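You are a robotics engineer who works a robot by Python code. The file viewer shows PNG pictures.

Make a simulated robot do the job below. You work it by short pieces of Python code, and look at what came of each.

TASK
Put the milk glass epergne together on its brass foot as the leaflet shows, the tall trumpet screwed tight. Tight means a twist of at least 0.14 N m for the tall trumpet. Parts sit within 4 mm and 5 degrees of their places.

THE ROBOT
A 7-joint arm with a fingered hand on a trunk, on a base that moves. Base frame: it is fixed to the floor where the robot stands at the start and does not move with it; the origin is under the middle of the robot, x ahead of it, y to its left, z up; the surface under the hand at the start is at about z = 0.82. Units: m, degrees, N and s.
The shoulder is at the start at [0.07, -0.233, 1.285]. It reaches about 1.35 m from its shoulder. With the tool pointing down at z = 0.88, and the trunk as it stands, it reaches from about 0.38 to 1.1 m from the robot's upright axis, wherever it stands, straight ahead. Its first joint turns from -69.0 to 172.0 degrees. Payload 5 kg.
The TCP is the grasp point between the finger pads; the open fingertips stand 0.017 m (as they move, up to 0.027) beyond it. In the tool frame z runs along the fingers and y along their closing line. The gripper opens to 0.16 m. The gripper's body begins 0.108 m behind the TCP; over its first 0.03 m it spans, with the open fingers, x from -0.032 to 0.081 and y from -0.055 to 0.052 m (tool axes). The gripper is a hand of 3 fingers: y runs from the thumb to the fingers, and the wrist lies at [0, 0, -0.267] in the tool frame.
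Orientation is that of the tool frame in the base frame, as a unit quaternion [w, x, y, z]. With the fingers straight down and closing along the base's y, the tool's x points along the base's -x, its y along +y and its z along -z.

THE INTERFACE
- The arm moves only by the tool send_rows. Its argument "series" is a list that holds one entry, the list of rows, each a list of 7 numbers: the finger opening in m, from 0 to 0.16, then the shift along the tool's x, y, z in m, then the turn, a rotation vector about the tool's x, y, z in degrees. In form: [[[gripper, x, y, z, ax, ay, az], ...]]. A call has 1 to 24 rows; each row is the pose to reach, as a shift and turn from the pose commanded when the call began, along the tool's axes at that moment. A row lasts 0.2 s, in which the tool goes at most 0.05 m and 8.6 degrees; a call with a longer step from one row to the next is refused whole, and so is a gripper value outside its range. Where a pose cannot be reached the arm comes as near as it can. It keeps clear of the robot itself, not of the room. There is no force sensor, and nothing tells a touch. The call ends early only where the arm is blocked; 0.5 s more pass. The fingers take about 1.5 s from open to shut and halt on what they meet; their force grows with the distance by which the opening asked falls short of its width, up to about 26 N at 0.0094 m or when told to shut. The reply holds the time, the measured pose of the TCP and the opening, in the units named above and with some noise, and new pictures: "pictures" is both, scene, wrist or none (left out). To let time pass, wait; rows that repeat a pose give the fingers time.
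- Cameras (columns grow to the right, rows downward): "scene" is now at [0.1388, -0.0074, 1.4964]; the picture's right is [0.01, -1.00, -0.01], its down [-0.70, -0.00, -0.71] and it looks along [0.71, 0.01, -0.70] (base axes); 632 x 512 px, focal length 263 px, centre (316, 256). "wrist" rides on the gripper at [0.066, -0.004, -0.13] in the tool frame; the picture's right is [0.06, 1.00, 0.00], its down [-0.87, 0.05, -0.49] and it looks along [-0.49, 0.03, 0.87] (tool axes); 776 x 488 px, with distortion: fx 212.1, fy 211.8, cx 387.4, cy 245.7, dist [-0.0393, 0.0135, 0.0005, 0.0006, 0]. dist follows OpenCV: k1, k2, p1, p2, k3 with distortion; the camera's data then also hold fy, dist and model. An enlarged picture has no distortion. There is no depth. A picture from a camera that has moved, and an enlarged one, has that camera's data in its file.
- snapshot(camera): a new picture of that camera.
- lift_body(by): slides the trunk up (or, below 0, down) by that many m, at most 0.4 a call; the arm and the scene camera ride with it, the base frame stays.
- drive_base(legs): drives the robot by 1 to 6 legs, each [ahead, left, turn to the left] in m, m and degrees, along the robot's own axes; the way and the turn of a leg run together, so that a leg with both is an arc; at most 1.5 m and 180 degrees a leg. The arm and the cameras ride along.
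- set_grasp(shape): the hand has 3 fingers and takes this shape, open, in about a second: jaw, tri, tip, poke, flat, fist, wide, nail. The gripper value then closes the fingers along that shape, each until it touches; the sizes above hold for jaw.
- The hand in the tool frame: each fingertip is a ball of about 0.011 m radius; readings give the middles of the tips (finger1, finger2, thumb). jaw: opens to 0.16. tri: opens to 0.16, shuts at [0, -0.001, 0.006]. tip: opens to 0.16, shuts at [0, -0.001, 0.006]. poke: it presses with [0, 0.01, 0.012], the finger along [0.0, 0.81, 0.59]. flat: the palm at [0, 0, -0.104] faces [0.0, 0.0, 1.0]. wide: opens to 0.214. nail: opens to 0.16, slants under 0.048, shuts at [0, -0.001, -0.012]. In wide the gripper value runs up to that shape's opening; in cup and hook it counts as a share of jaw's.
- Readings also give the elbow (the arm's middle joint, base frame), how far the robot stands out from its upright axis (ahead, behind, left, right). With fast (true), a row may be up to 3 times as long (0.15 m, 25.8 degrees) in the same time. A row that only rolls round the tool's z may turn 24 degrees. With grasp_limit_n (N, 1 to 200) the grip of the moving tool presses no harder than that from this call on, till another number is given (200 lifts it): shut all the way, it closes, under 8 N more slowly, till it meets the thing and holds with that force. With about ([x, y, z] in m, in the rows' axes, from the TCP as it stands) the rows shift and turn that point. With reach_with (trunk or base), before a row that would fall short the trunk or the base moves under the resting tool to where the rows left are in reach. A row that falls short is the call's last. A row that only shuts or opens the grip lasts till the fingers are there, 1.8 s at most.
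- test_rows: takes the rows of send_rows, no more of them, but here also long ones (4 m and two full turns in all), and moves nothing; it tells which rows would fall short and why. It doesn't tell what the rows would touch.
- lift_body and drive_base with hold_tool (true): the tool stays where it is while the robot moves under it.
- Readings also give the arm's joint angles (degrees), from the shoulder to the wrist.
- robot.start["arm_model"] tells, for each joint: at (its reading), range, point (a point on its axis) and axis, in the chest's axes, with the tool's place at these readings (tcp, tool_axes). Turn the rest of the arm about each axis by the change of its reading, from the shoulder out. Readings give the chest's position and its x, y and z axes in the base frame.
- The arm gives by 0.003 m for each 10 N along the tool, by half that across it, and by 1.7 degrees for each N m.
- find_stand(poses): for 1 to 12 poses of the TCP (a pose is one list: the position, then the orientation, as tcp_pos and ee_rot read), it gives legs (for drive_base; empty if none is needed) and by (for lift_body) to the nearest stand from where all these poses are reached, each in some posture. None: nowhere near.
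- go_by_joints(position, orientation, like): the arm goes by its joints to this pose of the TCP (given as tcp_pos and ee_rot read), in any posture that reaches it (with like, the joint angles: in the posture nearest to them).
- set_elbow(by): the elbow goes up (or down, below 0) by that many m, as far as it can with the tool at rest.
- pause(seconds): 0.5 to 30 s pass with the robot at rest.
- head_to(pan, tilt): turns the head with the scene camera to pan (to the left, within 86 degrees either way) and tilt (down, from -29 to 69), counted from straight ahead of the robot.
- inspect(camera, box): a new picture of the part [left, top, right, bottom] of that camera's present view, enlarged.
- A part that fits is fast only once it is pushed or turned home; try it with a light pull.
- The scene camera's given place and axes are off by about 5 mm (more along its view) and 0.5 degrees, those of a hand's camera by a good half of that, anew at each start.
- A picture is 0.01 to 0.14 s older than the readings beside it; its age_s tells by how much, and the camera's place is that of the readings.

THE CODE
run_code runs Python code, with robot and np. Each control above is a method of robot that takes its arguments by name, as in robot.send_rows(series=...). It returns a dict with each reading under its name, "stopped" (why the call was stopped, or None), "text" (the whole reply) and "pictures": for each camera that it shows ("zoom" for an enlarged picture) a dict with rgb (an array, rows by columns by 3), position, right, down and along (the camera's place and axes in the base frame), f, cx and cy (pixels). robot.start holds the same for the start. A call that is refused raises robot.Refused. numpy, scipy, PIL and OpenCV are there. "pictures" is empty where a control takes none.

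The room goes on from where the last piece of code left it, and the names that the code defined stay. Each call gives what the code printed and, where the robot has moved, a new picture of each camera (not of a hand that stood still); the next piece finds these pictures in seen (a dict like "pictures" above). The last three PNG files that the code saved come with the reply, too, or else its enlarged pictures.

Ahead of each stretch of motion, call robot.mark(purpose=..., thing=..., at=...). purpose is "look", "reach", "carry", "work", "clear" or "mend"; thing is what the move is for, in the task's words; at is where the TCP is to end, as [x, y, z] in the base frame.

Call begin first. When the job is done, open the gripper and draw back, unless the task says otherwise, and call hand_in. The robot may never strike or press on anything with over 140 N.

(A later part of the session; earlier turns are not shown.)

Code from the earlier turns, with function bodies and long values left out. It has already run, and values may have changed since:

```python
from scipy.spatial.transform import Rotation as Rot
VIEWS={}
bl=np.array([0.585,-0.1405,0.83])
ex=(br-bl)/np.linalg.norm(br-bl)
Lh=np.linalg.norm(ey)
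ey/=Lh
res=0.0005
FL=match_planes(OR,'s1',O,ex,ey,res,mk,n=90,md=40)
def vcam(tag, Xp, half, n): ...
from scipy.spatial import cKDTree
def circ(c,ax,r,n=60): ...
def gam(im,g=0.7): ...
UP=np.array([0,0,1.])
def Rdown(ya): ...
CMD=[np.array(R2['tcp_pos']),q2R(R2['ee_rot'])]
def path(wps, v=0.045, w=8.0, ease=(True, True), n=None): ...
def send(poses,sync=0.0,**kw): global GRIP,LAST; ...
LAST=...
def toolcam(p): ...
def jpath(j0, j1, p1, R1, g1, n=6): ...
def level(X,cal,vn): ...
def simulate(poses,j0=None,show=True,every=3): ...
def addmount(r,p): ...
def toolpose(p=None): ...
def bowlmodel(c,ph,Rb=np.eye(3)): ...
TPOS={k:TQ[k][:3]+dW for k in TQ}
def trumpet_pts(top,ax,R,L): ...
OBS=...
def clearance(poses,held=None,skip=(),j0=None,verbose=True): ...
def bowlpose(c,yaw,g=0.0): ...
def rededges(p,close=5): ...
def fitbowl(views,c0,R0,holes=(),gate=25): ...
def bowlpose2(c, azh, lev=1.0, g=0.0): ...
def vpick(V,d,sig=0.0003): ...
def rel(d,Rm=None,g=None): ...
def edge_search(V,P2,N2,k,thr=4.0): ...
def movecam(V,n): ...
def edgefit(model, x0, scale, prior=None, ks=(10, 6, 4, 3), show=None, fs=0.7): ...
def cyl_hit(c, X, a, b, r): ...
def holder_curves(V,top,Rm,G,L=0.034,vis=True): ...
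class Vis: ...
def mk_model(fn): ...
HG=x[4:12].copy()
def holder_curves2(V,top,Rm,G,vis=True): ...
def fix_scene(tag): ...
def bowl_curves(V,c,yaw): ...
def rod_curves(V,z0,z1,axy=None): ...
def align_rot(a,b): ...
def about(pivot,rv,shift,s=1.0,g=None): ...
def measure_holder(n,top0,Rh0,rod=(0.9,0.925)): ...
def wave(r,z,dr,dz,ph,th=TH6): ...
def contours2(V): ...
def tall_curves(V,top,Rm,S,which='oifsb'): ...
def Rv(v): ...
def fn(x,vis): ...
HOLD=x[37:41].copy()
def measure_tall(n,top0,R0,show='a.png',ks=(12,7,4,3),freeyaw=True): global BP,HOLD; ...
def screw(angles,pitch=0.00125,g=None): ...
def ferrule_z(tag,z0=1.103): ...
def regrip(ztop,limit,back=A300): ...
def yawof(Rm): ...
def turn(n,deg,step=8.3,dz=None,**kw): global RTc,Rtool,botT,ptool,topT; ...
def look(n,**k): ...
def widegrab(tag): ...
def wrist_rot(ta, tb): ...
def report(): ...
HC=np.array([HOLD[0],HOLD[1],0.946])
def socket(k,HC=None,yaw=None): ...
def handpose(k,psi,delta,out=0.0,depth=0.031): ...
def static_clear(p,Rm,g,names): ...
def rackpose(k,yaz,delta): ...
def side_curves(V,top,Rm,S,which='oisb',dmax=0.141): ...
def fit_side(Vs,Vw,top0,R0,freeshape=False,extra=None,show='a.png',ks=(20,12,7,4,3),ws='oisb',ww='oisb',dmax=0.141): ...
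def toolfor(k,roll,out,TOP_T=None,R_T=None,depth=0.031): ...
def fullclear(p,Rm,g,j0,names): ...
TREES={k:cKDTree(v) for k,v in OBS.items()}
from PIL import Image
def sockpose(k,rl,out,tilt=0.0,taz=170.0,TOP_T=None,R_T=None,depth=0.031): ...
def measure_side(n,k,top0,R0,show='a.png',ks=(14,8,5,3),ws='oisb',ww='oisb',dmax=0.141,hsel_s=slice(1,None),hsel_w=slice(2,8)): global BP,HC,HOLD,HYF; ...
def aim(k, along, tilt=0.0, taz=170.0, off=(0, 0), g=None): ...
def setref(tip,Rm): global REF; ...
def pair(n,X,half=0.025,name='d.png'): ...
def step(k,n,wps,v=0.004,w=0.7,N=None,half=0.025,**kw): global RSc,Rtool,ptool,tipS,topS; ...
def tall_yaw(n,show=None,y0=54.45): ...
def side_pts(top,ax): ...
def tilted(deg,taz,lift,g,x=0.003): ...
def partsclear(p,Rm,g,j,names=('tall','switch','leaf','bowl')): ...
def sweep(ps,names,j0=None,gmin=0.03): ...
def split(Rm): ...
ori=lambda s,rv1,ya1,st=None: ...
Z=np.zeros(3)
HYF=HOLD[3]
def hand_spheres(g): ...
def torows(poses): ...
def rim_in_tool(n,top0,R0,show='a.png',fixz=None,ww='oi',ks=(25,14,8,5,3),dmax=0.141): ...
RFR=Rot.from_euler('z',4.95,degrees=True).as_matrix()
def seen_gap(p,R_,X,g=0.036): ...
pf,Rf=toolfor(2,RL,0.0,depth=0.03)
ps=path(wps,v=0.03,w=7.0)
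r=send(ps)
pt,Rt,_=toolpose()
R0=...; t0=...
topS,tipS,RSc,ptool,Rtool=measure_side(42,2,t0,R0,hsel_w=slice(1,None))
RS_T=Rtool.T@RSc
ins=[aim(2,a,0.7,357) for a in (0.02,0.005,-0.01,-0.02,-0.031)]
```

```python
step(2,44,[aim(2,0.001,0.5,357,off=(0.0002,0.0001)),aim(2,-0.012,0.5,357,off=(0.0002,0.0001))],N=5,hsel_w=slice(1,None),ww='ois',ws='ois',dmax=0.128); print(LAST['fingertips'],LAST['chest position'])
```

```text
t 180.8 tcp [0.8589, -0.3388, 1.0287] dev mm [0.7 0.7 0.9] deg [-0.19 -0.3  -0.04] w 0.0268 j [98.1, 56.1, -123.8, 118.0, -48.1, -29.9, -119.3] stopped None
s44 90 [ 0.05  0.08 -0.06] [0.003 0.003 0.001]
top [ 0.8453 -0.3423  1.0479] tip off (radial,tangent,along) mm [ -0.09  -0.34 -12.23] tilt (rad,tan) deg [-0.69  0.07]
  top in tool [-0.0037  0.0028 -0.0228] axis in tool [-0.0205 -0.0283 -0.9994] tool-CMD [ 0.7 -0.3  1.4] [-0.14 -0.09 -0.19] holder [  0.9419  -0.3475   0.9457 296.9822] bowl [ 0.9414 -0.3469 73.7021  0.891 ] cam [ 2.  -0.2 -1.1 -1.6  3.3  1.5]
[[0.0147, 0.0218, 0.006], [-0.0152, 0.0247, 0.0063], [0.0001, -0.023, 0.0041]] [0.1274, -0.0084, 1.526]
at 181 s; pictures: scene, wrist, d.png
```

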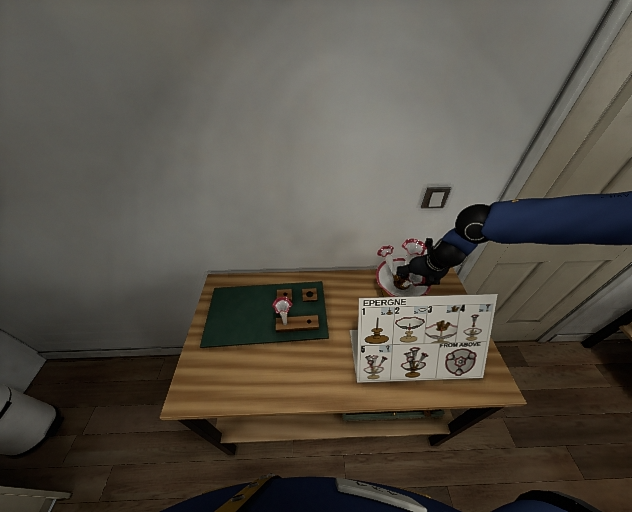

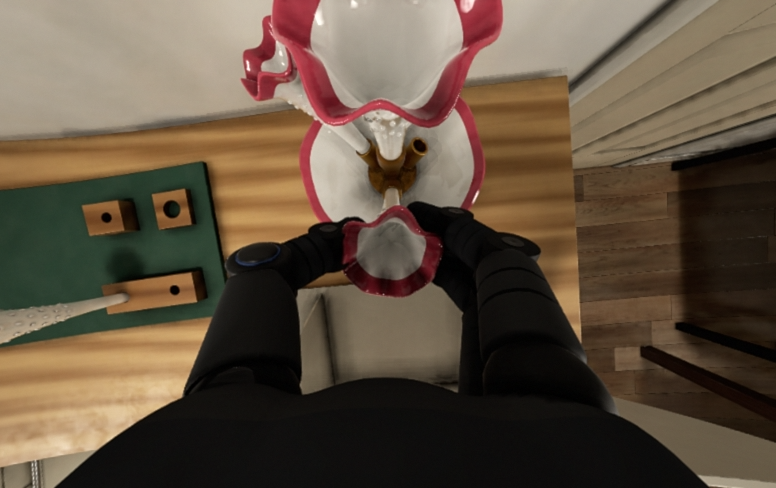

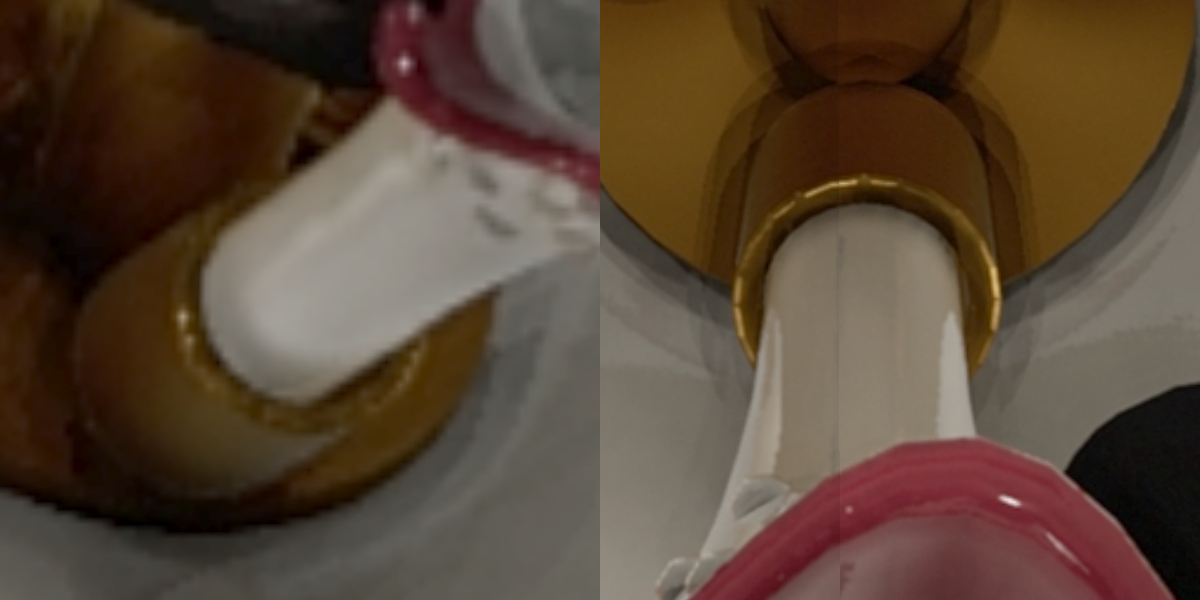

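```python
def swing(pose,deg,C=None):
    C=np.array([0.9415,-0.3473,0.93]) if C is None else C; Rz=Rv(UP*np.radians(deg)); return (C+Rz@(pose[0]-C),Rz@pose[1],pose[2])
seat=aim(2,-0.030,0.3,357)
ps=path([seat],n=4)
ps+=[swing(seat,-d) for d in (1.5,4,6)]
sweep(ps,('tall','leaf','S1'),gmin=0.027)
t=robot.test_rows(series=[torows(ps)])['text']; assert t.startswith('every'),t
p0,R0_=CMD[0].copy(),CMD[1].copy()
send(ps[:4]+ps[4:]); Rr=CMD[1]@R0_.T
HOLD[3]-=4
topS,tipS,RSc,ptool,Rtool=measure_side(45,2,CMD[0]+Rr@(topS-p0),Rr@RSc,hsel_w=slice(1,None),ww='ois',ws='ois',dmax=0.112,ks=(25,14,8,5,3))
print(LAST['fingertips'],LAST['chest position'])
Image.open('a.png').resize((1800,900),Image.LANCZOS).save('b.png')
```

```text
7 rows; dj 4.0 err 0.0 end [  96.   53. -124.  116.  -49.  -32. -112.] {'tall': (41, 3), 'leaf': (26, 3), 'S1': (85, 6), 'w_hand': (213, 3), 'w_j6': (286, 6), 'w_j5': (277, 6)}
t 182.7 tcp [0.8691, -0.3306, 1.0135] dev mm [2.4 1.6 1.8] deg [-0.05 -0.07  0.1 ] w 0.0267 j [96.0, 53.1, -123.0, 116.4, -50.1, -32.5, -111.2] stopped None
s45 90 [ 0.03  0.02 -0.09] [0.006 0.005 0.003]
top [ 0.8537 -0.3341  1.0322] tip off (radial,tangent,along) mm [ -0.19   0.07 -30.03] tilt (rad,tan) deg [-0.38 -1.3 ]
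  top in tool [-0.0037  0.003  -0.023 ] axis in tool [-0.0205 -0.0296 -0.9994] tool-CMD [ 1.1 -0.7  1.7] [-0.14 -0.03 -0.12] holder [  0.942   -0.347    0.9461 293.7287] bowl [ 0.9418 -0.3471 73.8209  0.8905] cam [ 1.5 -1.  -1.6  0.1  2.4  1.1]
[[0.0147, 0.0218, 0.006], [-0.0152, 0.0247, 0.0063], [0.0001, -0.023, 0.0041]] [0.1277, -0.0078, 1.526]
at 183 s; pictures: scene, wrist, b.png
```

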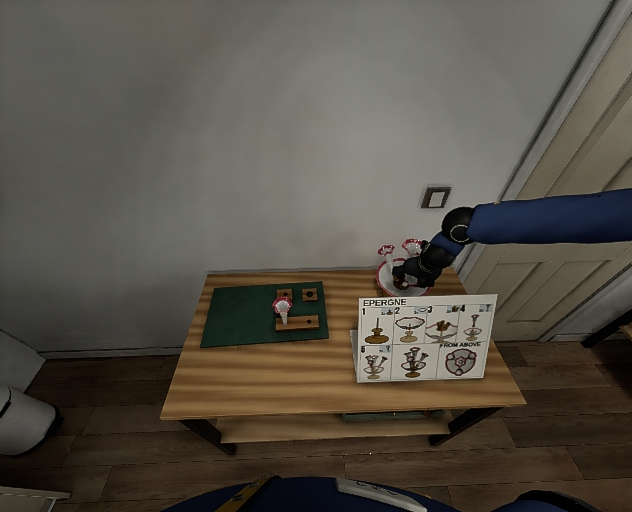

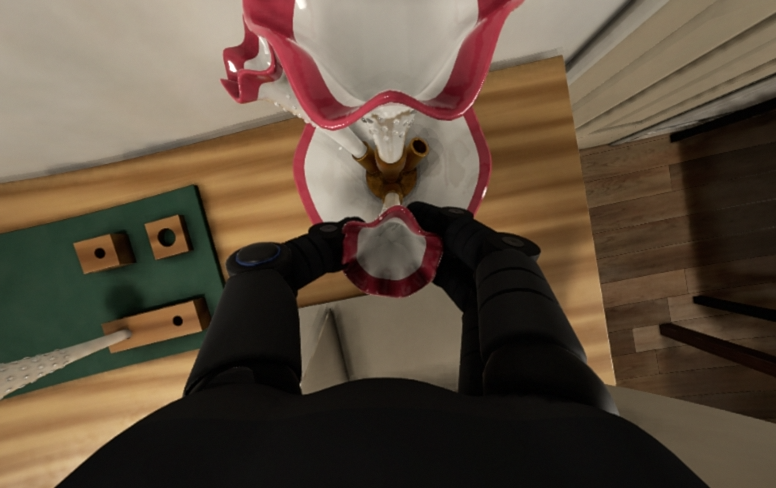

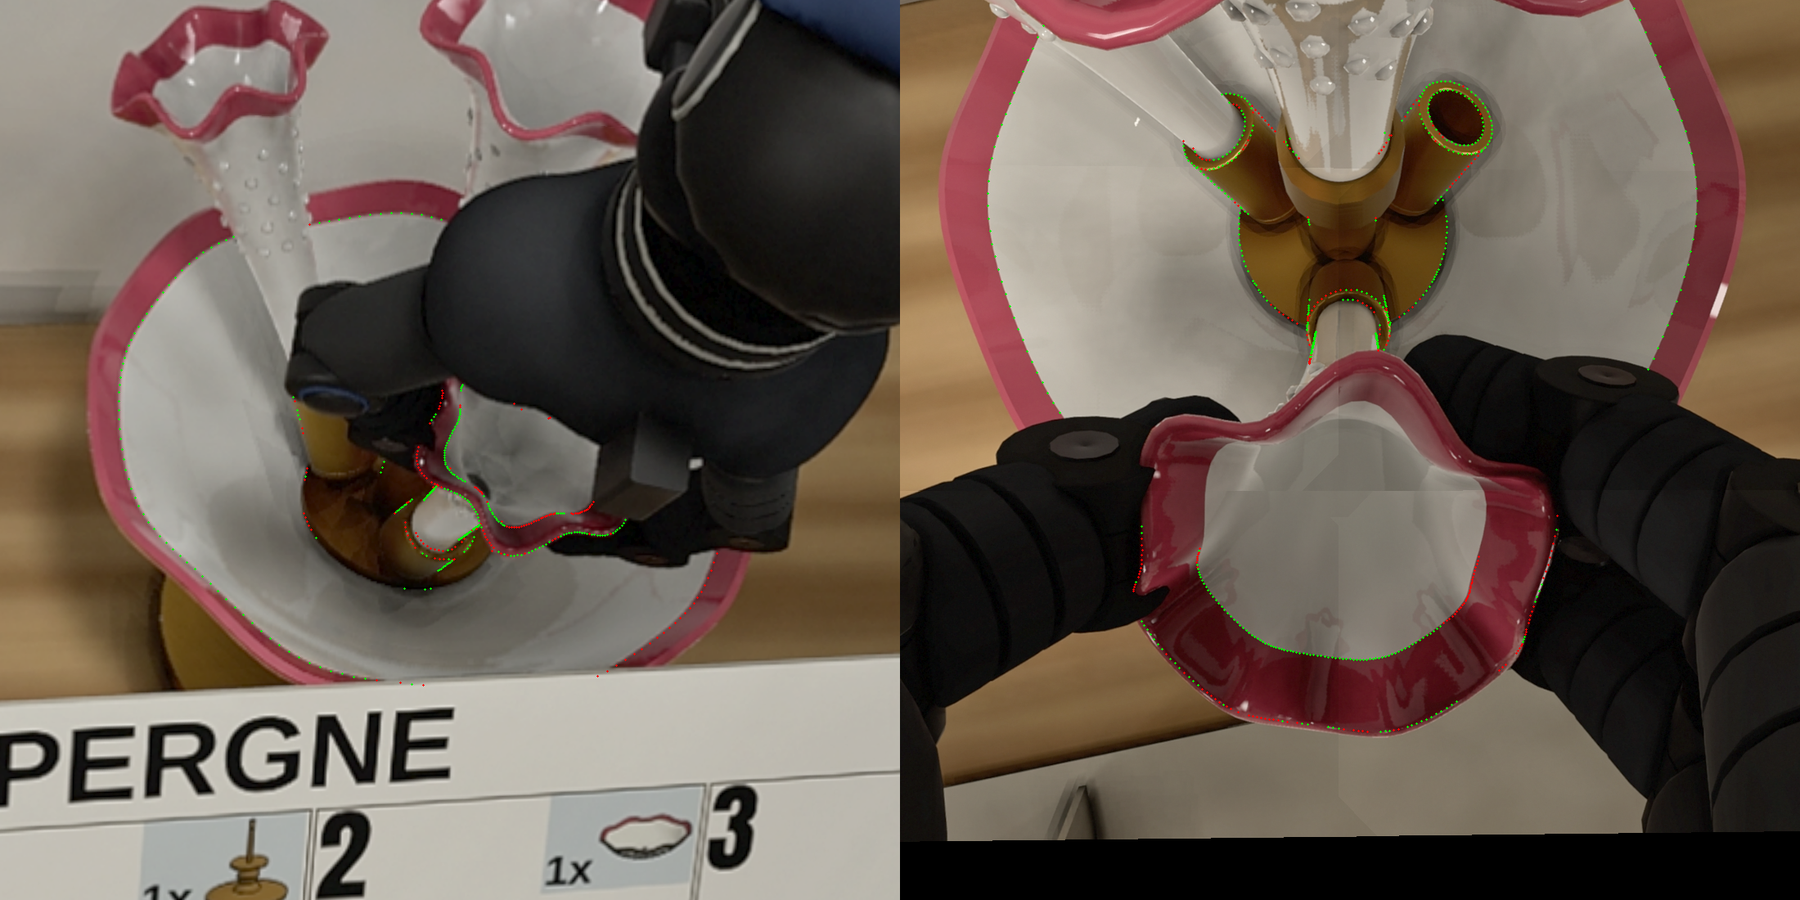

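```python
cur=(CMD[0].copy(),CMD[1].copy(),0.0); SW=28
ps=[swing(cur,-SW*s) for s in (0.07,0.23,0.43,0.63,0.82,0.95,1.0)]
Cc=np.array([0.9415,-0.3473,0.93]); rotp=lambda X,d: Cc+(X-Cc)@Rv(UP*np.radians(d)).T
S1old=OBS['S1'].copy(); OBS['S1']=rotp(S1old,-3.4-SW); 
t2=rotp(topS,-SW); a2=Rv(UP*np.radians(-SW))@RSc[:,2]; OBS['S2']=side_pts(t2,a2)
for k in ('S1','S2'): TREES[k]=cKDTree(OBS[k])
j=sweep(ps,('tall','leaf'),gmin=0.027)
pe,Re,_=ps[-1]
rt=[(pe+Re@np.array([0,y,-z]),Re,g) for y,z,g in ((0.0005,0,0.05),(0.0015,0,0.072),(0.002,0.002,0.088),(0.002,0.012,0.088),(0.002,0.032,0.088),(0.002,0.052,0.088),(0.002,0.062,0.088))]
sweep(rt[2:],('tall','leaf','S1','S2'),j0=j)
t=robot.test_rows(series=[torows(ps+rt)])['text']; print(t); assert t.startswith('every')
robot.mark(purpose='work',thing='brass holder',at=[round(float(v),3) for v in pe])
r=send(ps); print(r['fingertips'],r['chest position'])
dv=np.linalg.norm(np.array(r['tcp_pos'])-CMD[0])
if dv<0.0045 and abs(r['width']-0.0267)<0.002:
    robot.mark(purpose='clear',thing='side trumpet',at=[round(float(v),3) for v in rt[-1][0]])
    r=send(rt)
```

```text
7 rows; dj 9.2 err 0.0 end [  94.   41. -121.  111.  -68.  -32.  -69.] {'tall': (41, 0), 'leaf': (28, 0), 'w_hand': (186, 6), 'w_j6': (248, 6), 'w_j5': (225, 6)}
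5 rows; dj 2.0 err 0.0 end [  99.   41. -119.  117.  -74.  -30.  -63.] {'tall': (48, 0), 'leaf': (36, 4), 'S1': (76, 0), 'S2': (9, 0), 'w_hand': (167, 0), 'w_j6': (250, 0), 'w_j5': (227, 0)}
every row is in reach
fingertips at the last pose, as now bent (base frame): [[0.858, -0.312, 1.067], [0.836, -0.296, 1.054], [0.876, -0.268, 1.065]]
t 184.6 tcp [0.8836, -0.2975, 1.0116] dev mm [ 1.1  1.4 -0.1] deg [ 0.01 -0.04 -0.15] w 0.0263 j [94.1, 40.0, -120.1, 111.2, -69.3, -32.6, -67.6] stopped None
[[0.0147, 0.0218, 0.006], [-0.0152, 0.0247, 0.0063], [0.0001, -0.023, 0.0041]] [0.1262, -0.0064, 1.5297]
t 187.7 tcp [0.8594, -0.2842, 1.0676] dev mm [1.2 1.4 0.4] deg [-0.01 -0.03 -0.05] w 0.0862 j [98.8, 40.2, -119.0, 117.3, -74.9, -29.7, -61.5] stopped None
at 188 s; pictures: scene, wrist
```

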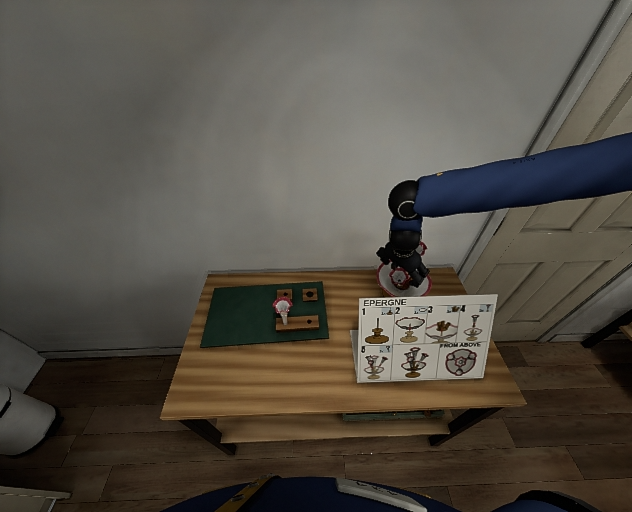

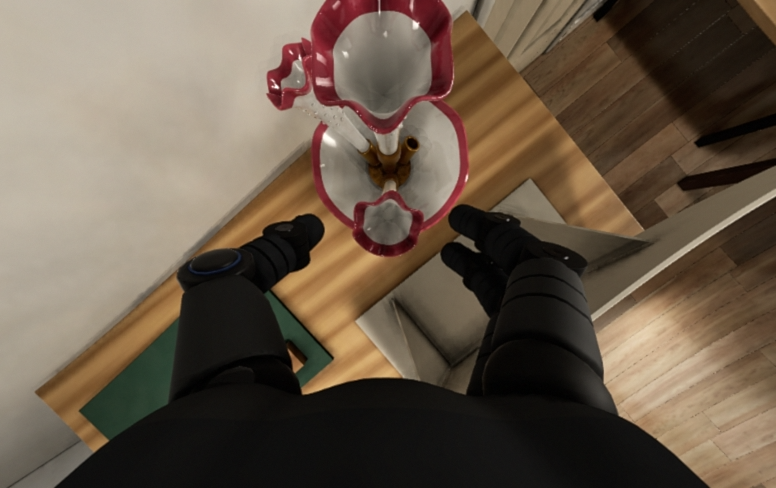

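```python
look(46,wbox=(270,80,510,320),sbox=(345,180,530,390))
rv0,ya0=split(CMD[1]); ya0%=360; print(ya0)
G=TPOS['FL']-UP*0.016-np.array([0.0008,0.001,0.0])
wps=[(np.array([0.858,-0.245,1.095]),ori(0.1,Z,185,0.12),0.084),(np.array([0.845,-0.08,1.095]),ori(0.55,Z,185,0.6),0.084),(np.array([0.797,0.075,1.06]),ori(0.92,Z,185,0.95),0.084),(G+np.array([0.0,0,0.052]),ori(1,Z,185),0.084)]
ps=path(wps,v=0.04,w=7.5)
j=sweep(ps,('tall','S1','S2','leaf','FL'))
t=robot.test_rows(series=[torows(ps)])['text']; print(t)
assert t.startswith('every')
robot.mark(purpose='reach',thing='side trumpet',at=[round(float(v),3) for v in G])
r=send(ps)
look(47,wbox=(270,80,510,320),sbox=(250,180,530,390))
topS,RSc,ptool,Rtool=rim_in_tool(47,TPOS['FL'],RFR,fixz=0.9737,show='c.png')
print(np.degrees(np.arctan2(RSc[1,0],RSc[0,0])),tall_yaw(47))
V=vcam('s47',np.array([0.941,-0.347,0.99]),0.15,1000); Image.fromarray(gam(V['rgb'])).save('e.png')
```

```text
s46 90 [ 0.02  0.07 -0.11] [ 0.003  0.005 -0.   ]
228.5641649112889
14 rows; dj 5.9 err 0.0 end [  86.   10. -105.   99.  -75.   -6.   -7.] {'tall': (58, 0), 'S1': (107, 0), 'S2': (33, 0), 'leaf': (40, 0), 'FL': (24, 13), 'w_hand': (182, 3), 'w_j6': (216, 7), 'w_j5': (207, 7)}
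every row is in reach
fingertips at the last pose, as now bent (base frame): [[0.727, 0.096, 1.003], [0.724, 0.125, 1.003], [0.836, 0.12, 1.005]]
t 190.9 tcp [0.7812, 0.1146, 1.0108] dev mm [2.3 0.4 1.1] deg [-0.08  0.08  0.27] w 0.0839 j [91.7, 8.3, -111.4, 99.8, -69.1, -2.1, -4.4] stopped None
s47 90 [0.   0.05 0.01] [ 0.005 -0.001 -0.002]
top [0.7796 0.1148 0.973 ] in tool [-0.0032 -0.0002  0.0368] axis in tool [-0.0007  0.0048 -1.    ] sd [0.     0.0001 0.0002 0.0027 0.003  0.0025] tool-CMD [ 0.9 -2.5  0.1]
5.007883487483762 (array([ 0.9414, -0.3471, 53.4758]), array([0.    , 0.    , 0.2379]))
at 191 s; pictures: scene, wrist, c.png, e.png
```

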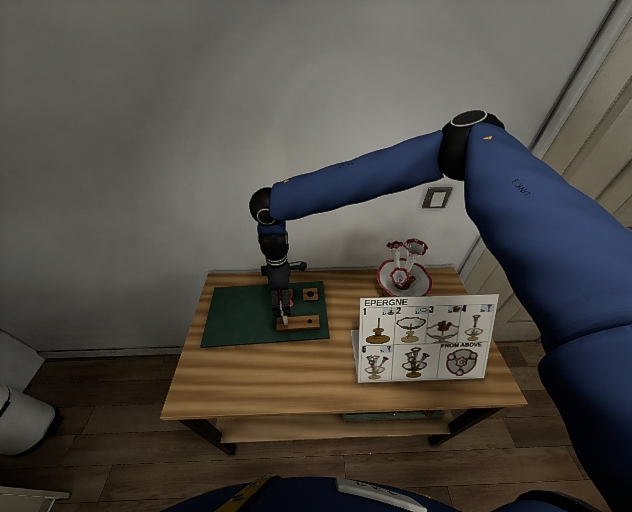

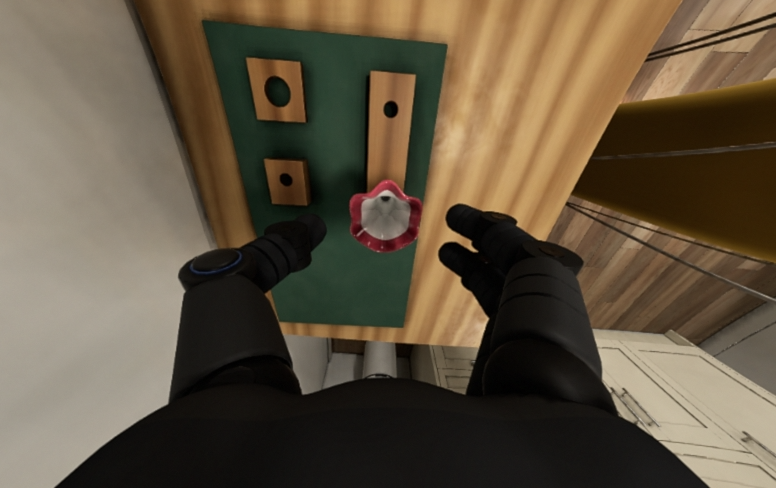

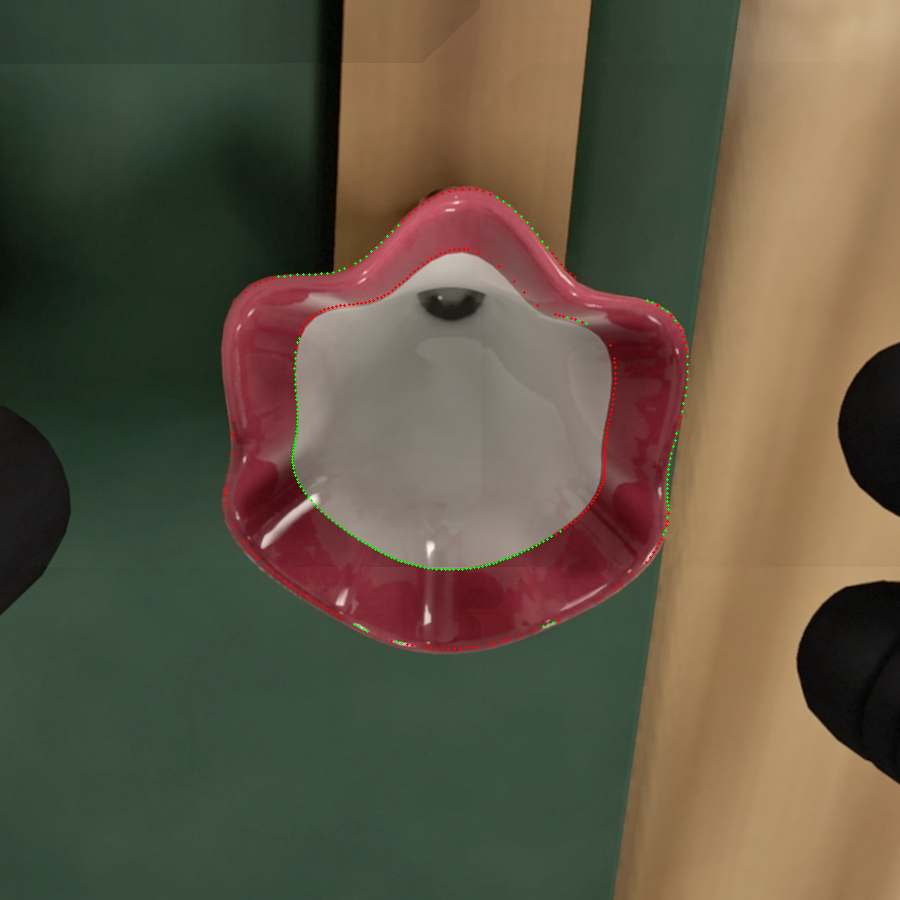

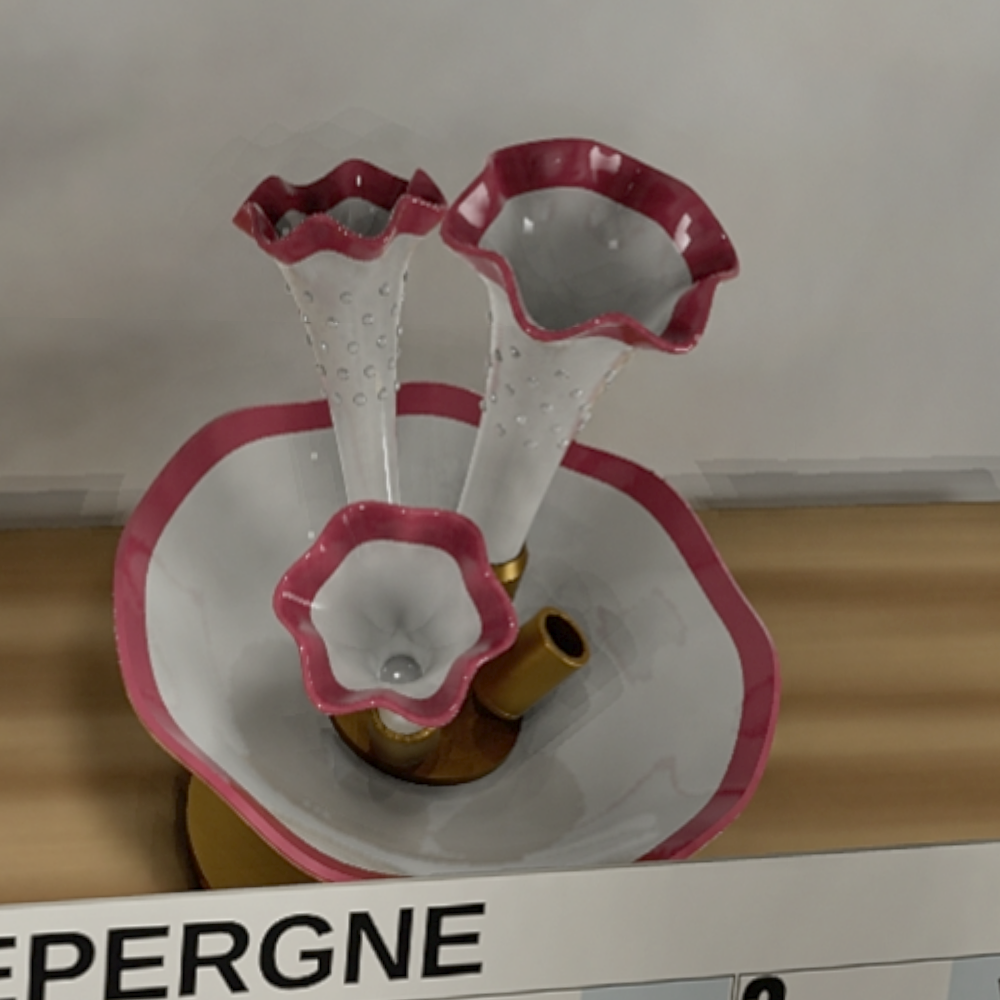

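```python
off=0.5*(ptool-CMD[0])+0.5*np.array([0.0008,0.0,0.0005])
G=topS-UP*0.017-off; print(G,CMD[0])
ps=path([(G,CMD[1],0.080)],v=0.018,n=4)+[(G,CMD[1].copy(),0.0)]
t=robot.test_rows(series=[torows(ps)])['text']; assert t.startswith('every'),t
r=send(ps,grasp_limit_n=12); print(r['fingertips'])
look(48,wbox=(270,80,510,340),sbox=(345,180,530,390))
topS,RSc,ptool,Rtool=rim_in_tool(48,topS,RSc,ww='ois',show='c.png',dmax=0.12)
TOPS_T=Rtool.T@(topS-ptool); RS_T=Rtool.T@RSc
def fit_holder(stag,wtag,y0,show='a.png'):
    global HOLD,HC,HYF
    Vs=vcam(stag,HC-UP*0.02,0.06,800); Vw=vcam(wtag,HC-UP*0.02,0.06,800)
    for V in (Vs,Vw): edge_search(V,np.zeros((2,2)),np.ones((2,2)),3); V['dark']=70
    def fn(x,vis):
        Rh_=Rot.from_euler('z',x[3],degrees=True).as_matrix()
        A=holder_curves2(Vs,x[:3],Rh_,HG,vis); B=holder_curves2(movecam(Vw,x[4:10]),x[:3],Rh_,HG,vis)
        return [A[i] for i in (2,3,10,11,-1)]+B[2:]
    sc=[.001]*3+[1]+[.001]*3+[.002]*3; m=mk_model(fn); m.scale=sc
    x,sd=edgefit(m,np.r_[HC,y0,np.zeros(6)],sc,prior=lambda x:np.r_[x[4:7]/0.0008,x[7:10]/0.0013,(x[2]-0.9459)/0.0002,(x[:2]-[0.9415,-0.3473])/0.0004],show=show,ks=(20,12,7,4,3))
    HOLD=x[:4].copy(); HC=HOLD[:3].copy(); HYF=HOLD[3]; print(HOLD,sd[:4])
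fit_holder('s48','w46',265.7,'b.png')
```

```text
[0.7787 0.1161 0.9558] [0.7789 0.1142 1.0097]
t 194.3 tcp [0.7804, 0.1162, 0.9553] dev mm [ 1.7  0.1 -0.5] deg [-0.16 -0.01  0.27] w 0.0321 j [87.9, 7.2, -113.4, 96.7, -66.9, -5.1, -6.4] stopped None
[[0.0154, 0.0285, 0.0065], [-0.0151, 0.0268, 0.0057], [-0.0001, -0.0244, 0.0031]]
s48 90 [ 0.02  0.06 -0.08] [0.007 0.    0.001]
top [0.7752 0.1155 0.9721] in tool [-0.0003  0.004  -0.0181] axis in tool [ 0.0189  0.0386 -0.9991] sd [0.     0.     0.0001 0.0025 0.0008 0.0023] tool-CMD [ 0.5 -0.5 -1.8]
[  0.9416  -0.3465   0.9458 265.7008] [0.0002 0.0001 0.0002 0.0845]
at 194 s; pictures: scene, wrist, c.png, b.png
```

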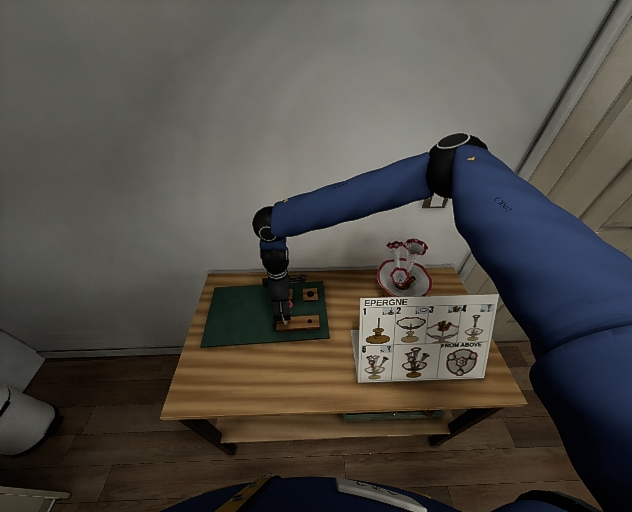

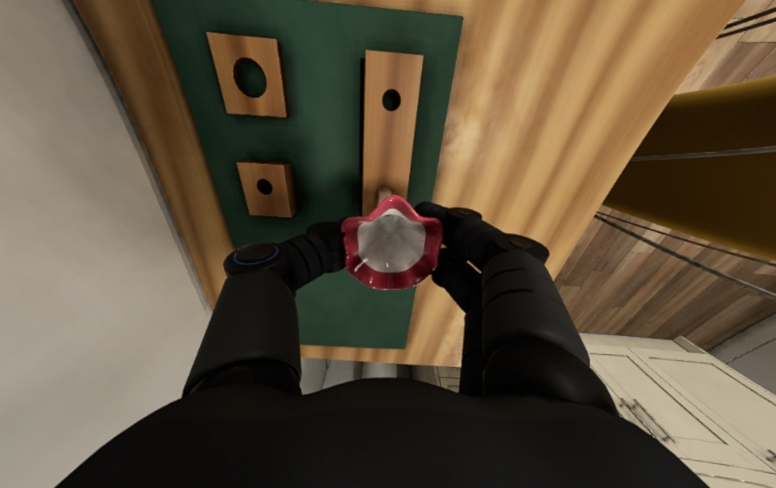

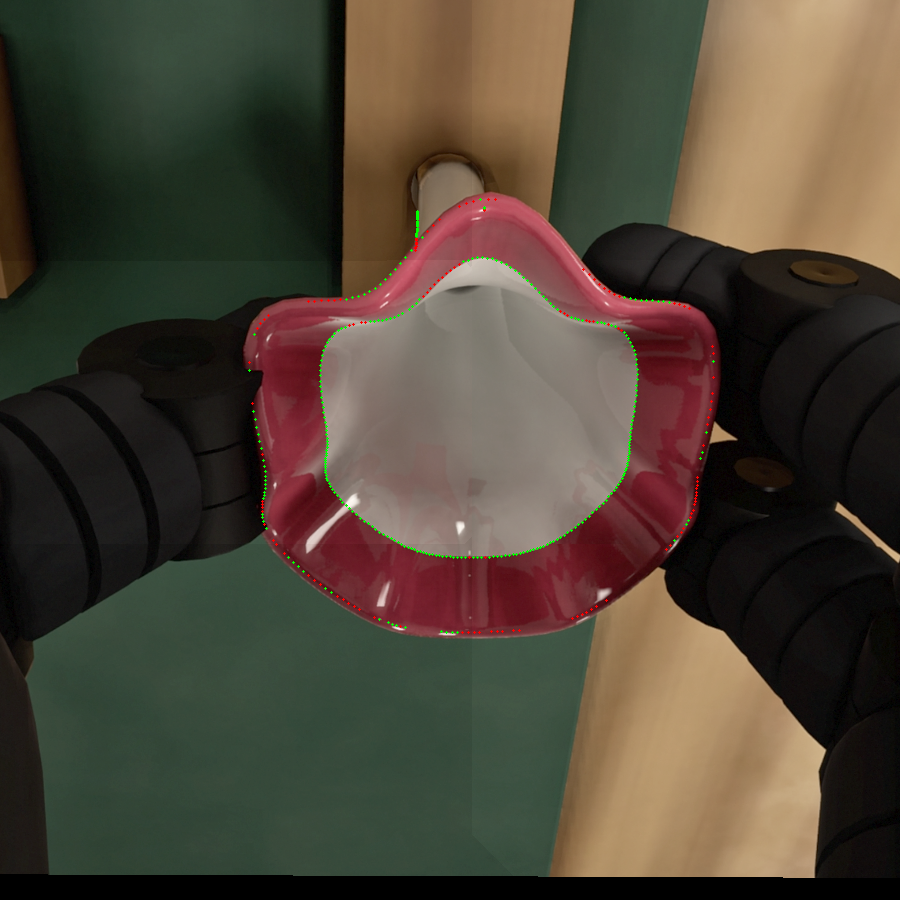

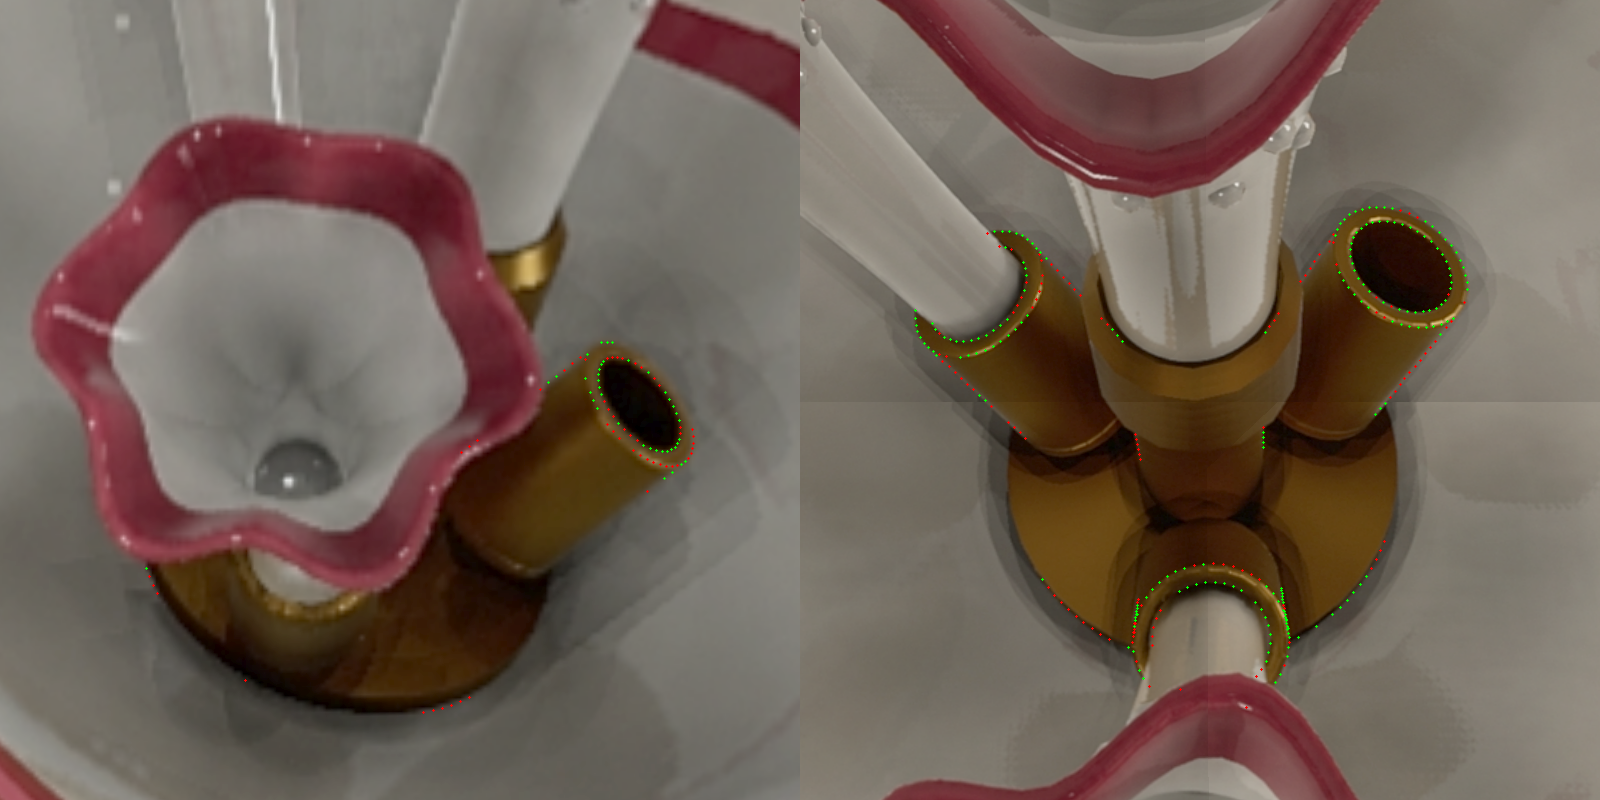

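```python
def heldsweep(ps,names):
    held=np.vstack([side_pts(TOPS_T,RS_T[:,2]),circ(TOPS_T-RS_T[:,2]*0.13,RS_T[:,2],0.008,12),circ(TOPS_T-RS_T[:,2]*0.145,RS_T[:,2],0.008,12)]); W={}
    for i,(p,R_,g) in enumerate(ps):
        H=p+held@R_.T
        for k in names:
            d=round(1000*TREES[k].query(H)[0].min())
            if d<W.get(k,(999,))[0]: W[k]=(d,i)
    print('held',W)
for k,n in ((1,'S1'),(2,'S2')):
    c,ax,e=socket(k); a=Rv(np.cross(UP,e)*np.radians(2.7))@ax; OBS[n]=side_pts(c+a*0.115,a); TREES[n]=cKDTree(OBS[n])
RL=185
ph,Rh=toolfor(0,RL,0.060,depth=0.03); pf,Rf=toolfor(0,RL,0.0,depth=0.03); c,ax,e=socket(0)
rv0,ya0=split(CMD[1]); ya0%=360; rv1,ya1=split(Rh); ya1%=360; print(ya0,ya1,np.degrees(rv1),ph)
P0=CMD[0].copy(); O=lambda s: ori(s,rv1,ya1)
wps=[(P0+UP*0.035,O(0),0),(P0+np.array([0.006,-0.012,0.095]),O(0.02),0),(np.array([0.81,-0.05,1.18]),O(0.2),0),(np.array([0.825,-0.27,1.235]),O(0.42),0),(np.array([0.86,-0.44,1.205]),O(0.7),0),(ph+ax*0.058+np.array([-0.012,-0.006,0]),O(0.97),0),(ph+ax*0.02,Rh,0),(ph,Rh,0)]
ps=path(wps,v=0.042,w=7.0)
j=sweep(ps,('tall','S1','S2','leaf','switch','bowl'),gmin=0.032)
dense=path(wps,v=0.01,w=2.0,ease=(False,False)); heldsweep(dense,('tall','S1','S2','leaf','bowl')); print(len(dense))
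sweep([(*toolfor(0,RL,o,depth=0.03),0.088) for o in (0.06,0.03,0)],('tall','S1','S2','leaf','switch','bowl'),j0=j)
t=robot.test_rows(series=[torows(ps[:24])])['text']; print(t)
```

```text
184.99999999999997 181.23746203103545 [26.3572  0.2086 -0.    ] [ 0.9367 -0.4563  1.0682]
24 rows; dj 5.9 err 0.0 end [  93.   57. -112.   79.  -60.   30.  -65.] {'tall': (49, 23), 'S1': (119, 23), 'S2': (116, 23), 'leaf': (102, 8), 'switch': (93, 22), 'bowl': (115, 23), 'w_hand': (107, 23), 'w_j6': (109, 22), 'w_j5': (120, 22)}
held {'tall': (29, 89), 'S1': (67, 89), 'S2': (66, 63), 'leaf': (78, 39), 'bowl': (51, 89)}
90
3 rows; dj 2.3 err 0.0 end [  89.   55. -112.   79.  -55.   28.  -63.] {'tall': (54, 2), 'S1': (84, 2), 'S2': (83, 2), 'leaf': (117, 0), 'switch': (83, 0), 'bowl': (61, 2), 'w_hand': (92, 2), 'w_j6': (105, 2), 'w_j5': (117, 2)}
every row is in reach
fingertips at the last pose, as now bent (base frame): [[0.911, -0.466, 1.057], [0.911, -0.439, 1.07], [0.963, -0.453, 1.065]]
at 194 s; pictures: scene, wrist
```

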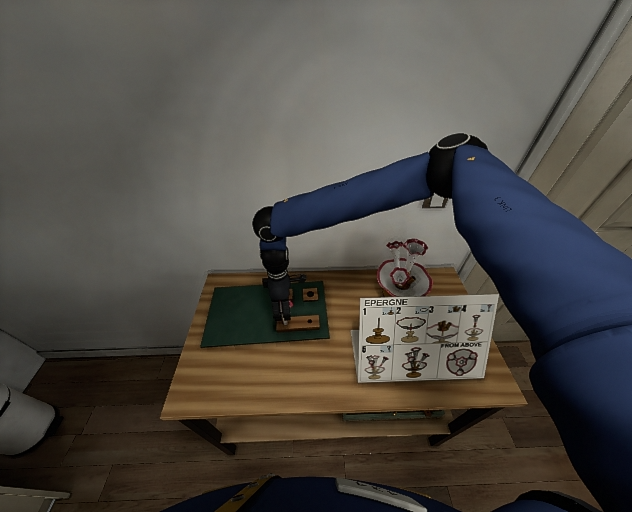

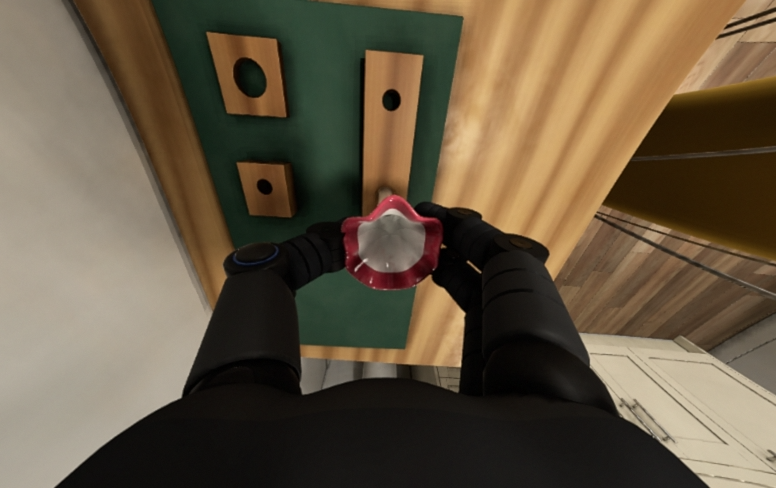

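```python
robot.mark(purpose='carry',thing='side trumpet',at=[round(float(v),3) for v in pf])
r=send(ps); print(r['fingertips'],r['chest position'],r['stands out'])
look(49,wbox=(270,80,510,340),sbox=(345,180,530,390))
pt,Rt,_=toolpose()
t0,R0,ptool,Rtool=rim_in_tool(49,pt+Rt@np.array([-0.002,0.003,-0.021]),Rt@Rv(np.array([-0.03,0,0]))@RS_T,ww='oisb',show='c.png',ks=(40,25,14,8,5,3))
pair(49,socket(0)[0]+socket(0)[1]*0.05,0.08)
```

```text
t 199.5 tcp [0.9381, -0.4549, 1.0699] dev mm [1.4 1.4 1.7] deg [-0.11 -0.01  0.01] w 0.0261 j [95.9, 56.7, -115.3, 81.2, -58.2, 29.5, -62.6] stopped None
[[0.0145, 0.0247, 0.0063], [-0.0151, 0.0233, 0.0042], [-0.0002, -0.021, 0.0037]] [0.1262, -0.0083, 1.527] [0.896, 0.28, 0.28, 0.782]
Traceback (most recent call last):
  File "code55", line 22, in look
    add_scene(f's{n}',sbox); fix_scene(f's{n}'); grab(f'w{n}','wrist',tiles(*wbox,129,81))
                             ~~~~~~~~~^^^^^^^^^
  File "code55", line 12, in fix_scene
    n=leaf_match(tag); fs=[f for f in FL if tag in f['ob']]
  File "code24", line 7, in leaf_match
    o,_=ortho(tag,O,ex,ey,920,680,res)
        ~~~~~^^^^^^^^^^^^^^^^^^^^^^^^^
  File "code10", line 8, in ortho
    X=O+U[...,None]*ex+V[...,None]*ey
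      ~^~~~~~~~~~~~~~~
TypeError: unsupported operand type(s) for +: 'function' and 'float'
at 200 s; pictures: scene, wrist, 927_zoom.png, 928_zoom.png, 929_zoom.png
```

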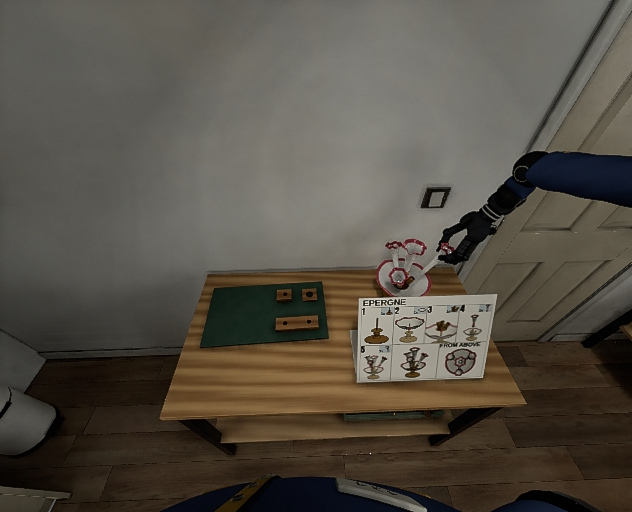

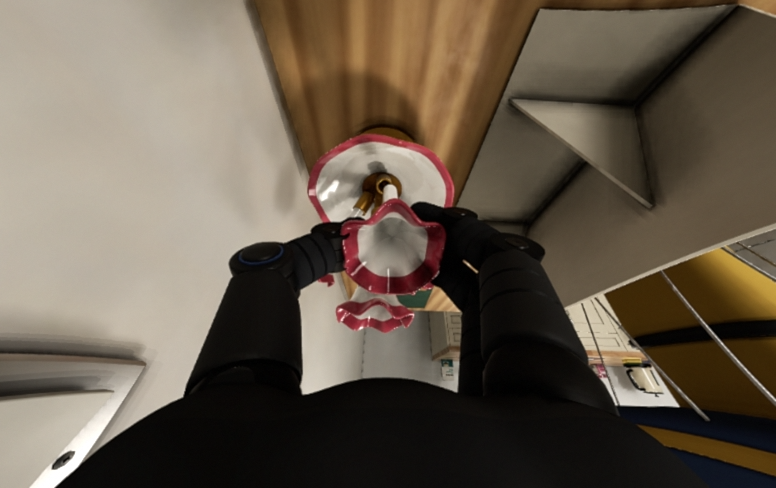

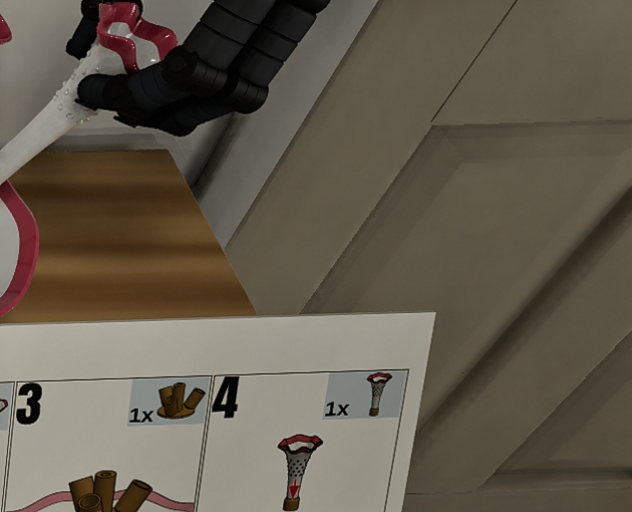

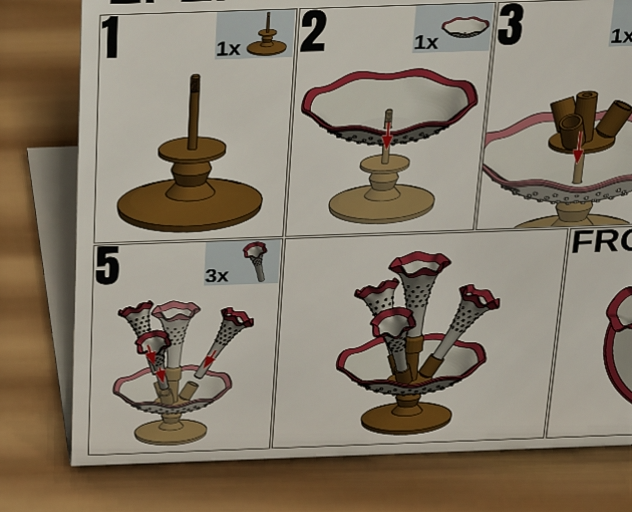

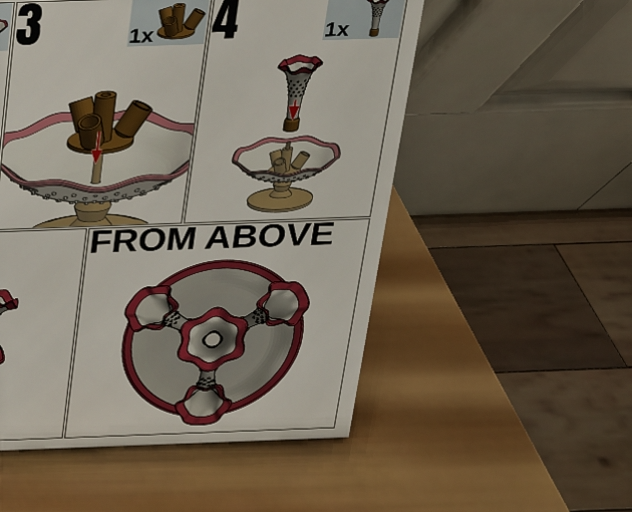

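```python
import linecache
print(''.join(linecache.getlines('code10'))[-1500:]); 
O=bl-ey*(Lh+0.02)-ex*0.02
uv=np.array([[(f['X']-O)@ex/res,(f['X']-O)@ey/res,(f['X']-O)@np.cross(ex,ey)/res] for f in FL]); print(uv[:5],np.abs(uv-np.round(uv)).max())
if np.abs(uv-np.round(uv)).max()<0.01:
    del VIEWS['s49']
    look(49,wbox=(270,80,510,340),sbox=(345,180,530,390))
    pt,Rt,_=toolpose()
    t0,R0,ptool,Rtool=rim_in_tool(49,pt+Rt@np.array([-0.002,0.003,-0.021]),Rt@Rv(np.array([-0.03,0,0]))@RS_T,ww='oisb',show='c.png',ks=(40,25,14,8,5,3))
    topS,tipS,RSc,ptool,Rtool=measure_side(49,0,t0,R0,hsel_s=slice(2,4),hsel_w=slice(1,None))
    Image.open('a.png').resize((1800,900),Image.LANCZOS).save('b.png')
    pair(49,socket(0)[0]+socket(0)[1]*0.02,0.04)
```

```text
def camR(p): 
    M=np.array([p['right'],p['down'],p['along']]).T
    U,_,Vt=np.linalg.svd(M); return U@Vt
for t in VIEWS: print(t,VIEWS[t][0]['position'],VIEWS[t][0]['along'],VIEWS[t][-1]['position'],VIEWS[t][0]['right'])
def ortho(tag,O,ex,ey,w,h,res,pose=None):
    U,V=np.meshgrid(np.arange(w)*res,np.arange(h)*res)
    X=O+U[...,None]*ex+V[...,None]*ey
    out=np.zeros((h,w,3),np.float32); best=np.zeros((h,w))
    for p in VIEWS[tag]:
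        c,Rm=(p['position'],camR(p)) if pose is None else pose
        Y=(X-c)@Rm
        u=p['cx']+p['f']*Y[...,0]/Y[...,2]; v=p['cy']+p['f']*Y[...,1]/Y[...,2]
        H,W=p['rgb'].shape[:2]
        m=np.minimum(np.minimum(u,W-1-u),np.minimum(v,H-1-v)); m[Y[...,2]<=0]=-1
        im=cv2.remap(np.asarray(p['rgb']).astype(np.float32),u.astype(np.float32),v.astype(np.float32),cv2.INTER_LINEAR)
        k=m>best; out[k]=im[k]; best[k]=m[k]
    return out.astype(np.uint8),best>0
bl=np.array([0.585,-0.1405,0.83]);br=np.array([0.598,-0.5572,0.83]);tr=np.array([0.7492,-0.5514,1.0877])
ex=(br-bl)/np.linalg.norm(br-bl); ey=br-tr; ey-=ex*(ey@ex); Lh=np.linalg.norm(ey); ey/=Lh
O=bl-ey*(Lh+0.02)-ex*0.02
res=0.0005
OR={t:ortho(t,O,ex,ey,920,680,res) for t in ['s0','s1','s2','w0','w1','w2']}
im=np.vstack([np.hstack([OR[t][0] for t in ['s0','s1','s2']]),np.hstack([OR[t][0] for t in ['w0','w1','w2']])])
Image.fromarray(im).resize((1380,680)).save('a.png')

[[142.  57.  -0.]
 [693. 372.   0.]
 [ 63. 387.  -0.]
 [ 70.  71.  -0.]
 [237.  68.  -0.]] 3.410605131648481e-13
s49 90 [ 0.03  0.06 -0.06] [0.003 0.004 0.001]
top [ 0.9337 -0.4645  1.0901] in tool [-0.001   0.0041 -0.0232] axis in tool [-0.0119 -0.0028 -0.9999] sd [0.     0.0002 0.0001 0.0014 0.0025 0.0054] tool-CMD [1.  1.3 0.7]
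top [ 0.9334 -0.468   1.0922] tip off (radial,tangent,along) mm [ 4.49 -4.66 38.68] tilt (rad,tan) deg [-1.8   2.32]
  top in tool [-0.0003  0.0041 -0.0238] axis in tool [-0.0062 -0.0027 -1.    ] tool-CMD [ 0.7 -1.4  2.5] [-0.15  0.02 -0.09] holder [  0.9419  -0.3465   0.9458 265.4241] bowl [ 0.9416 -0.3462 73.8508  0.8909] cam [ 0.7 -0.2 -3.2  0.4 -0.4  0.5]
at 200 s; pictures: c.png, b.png, d.png
```

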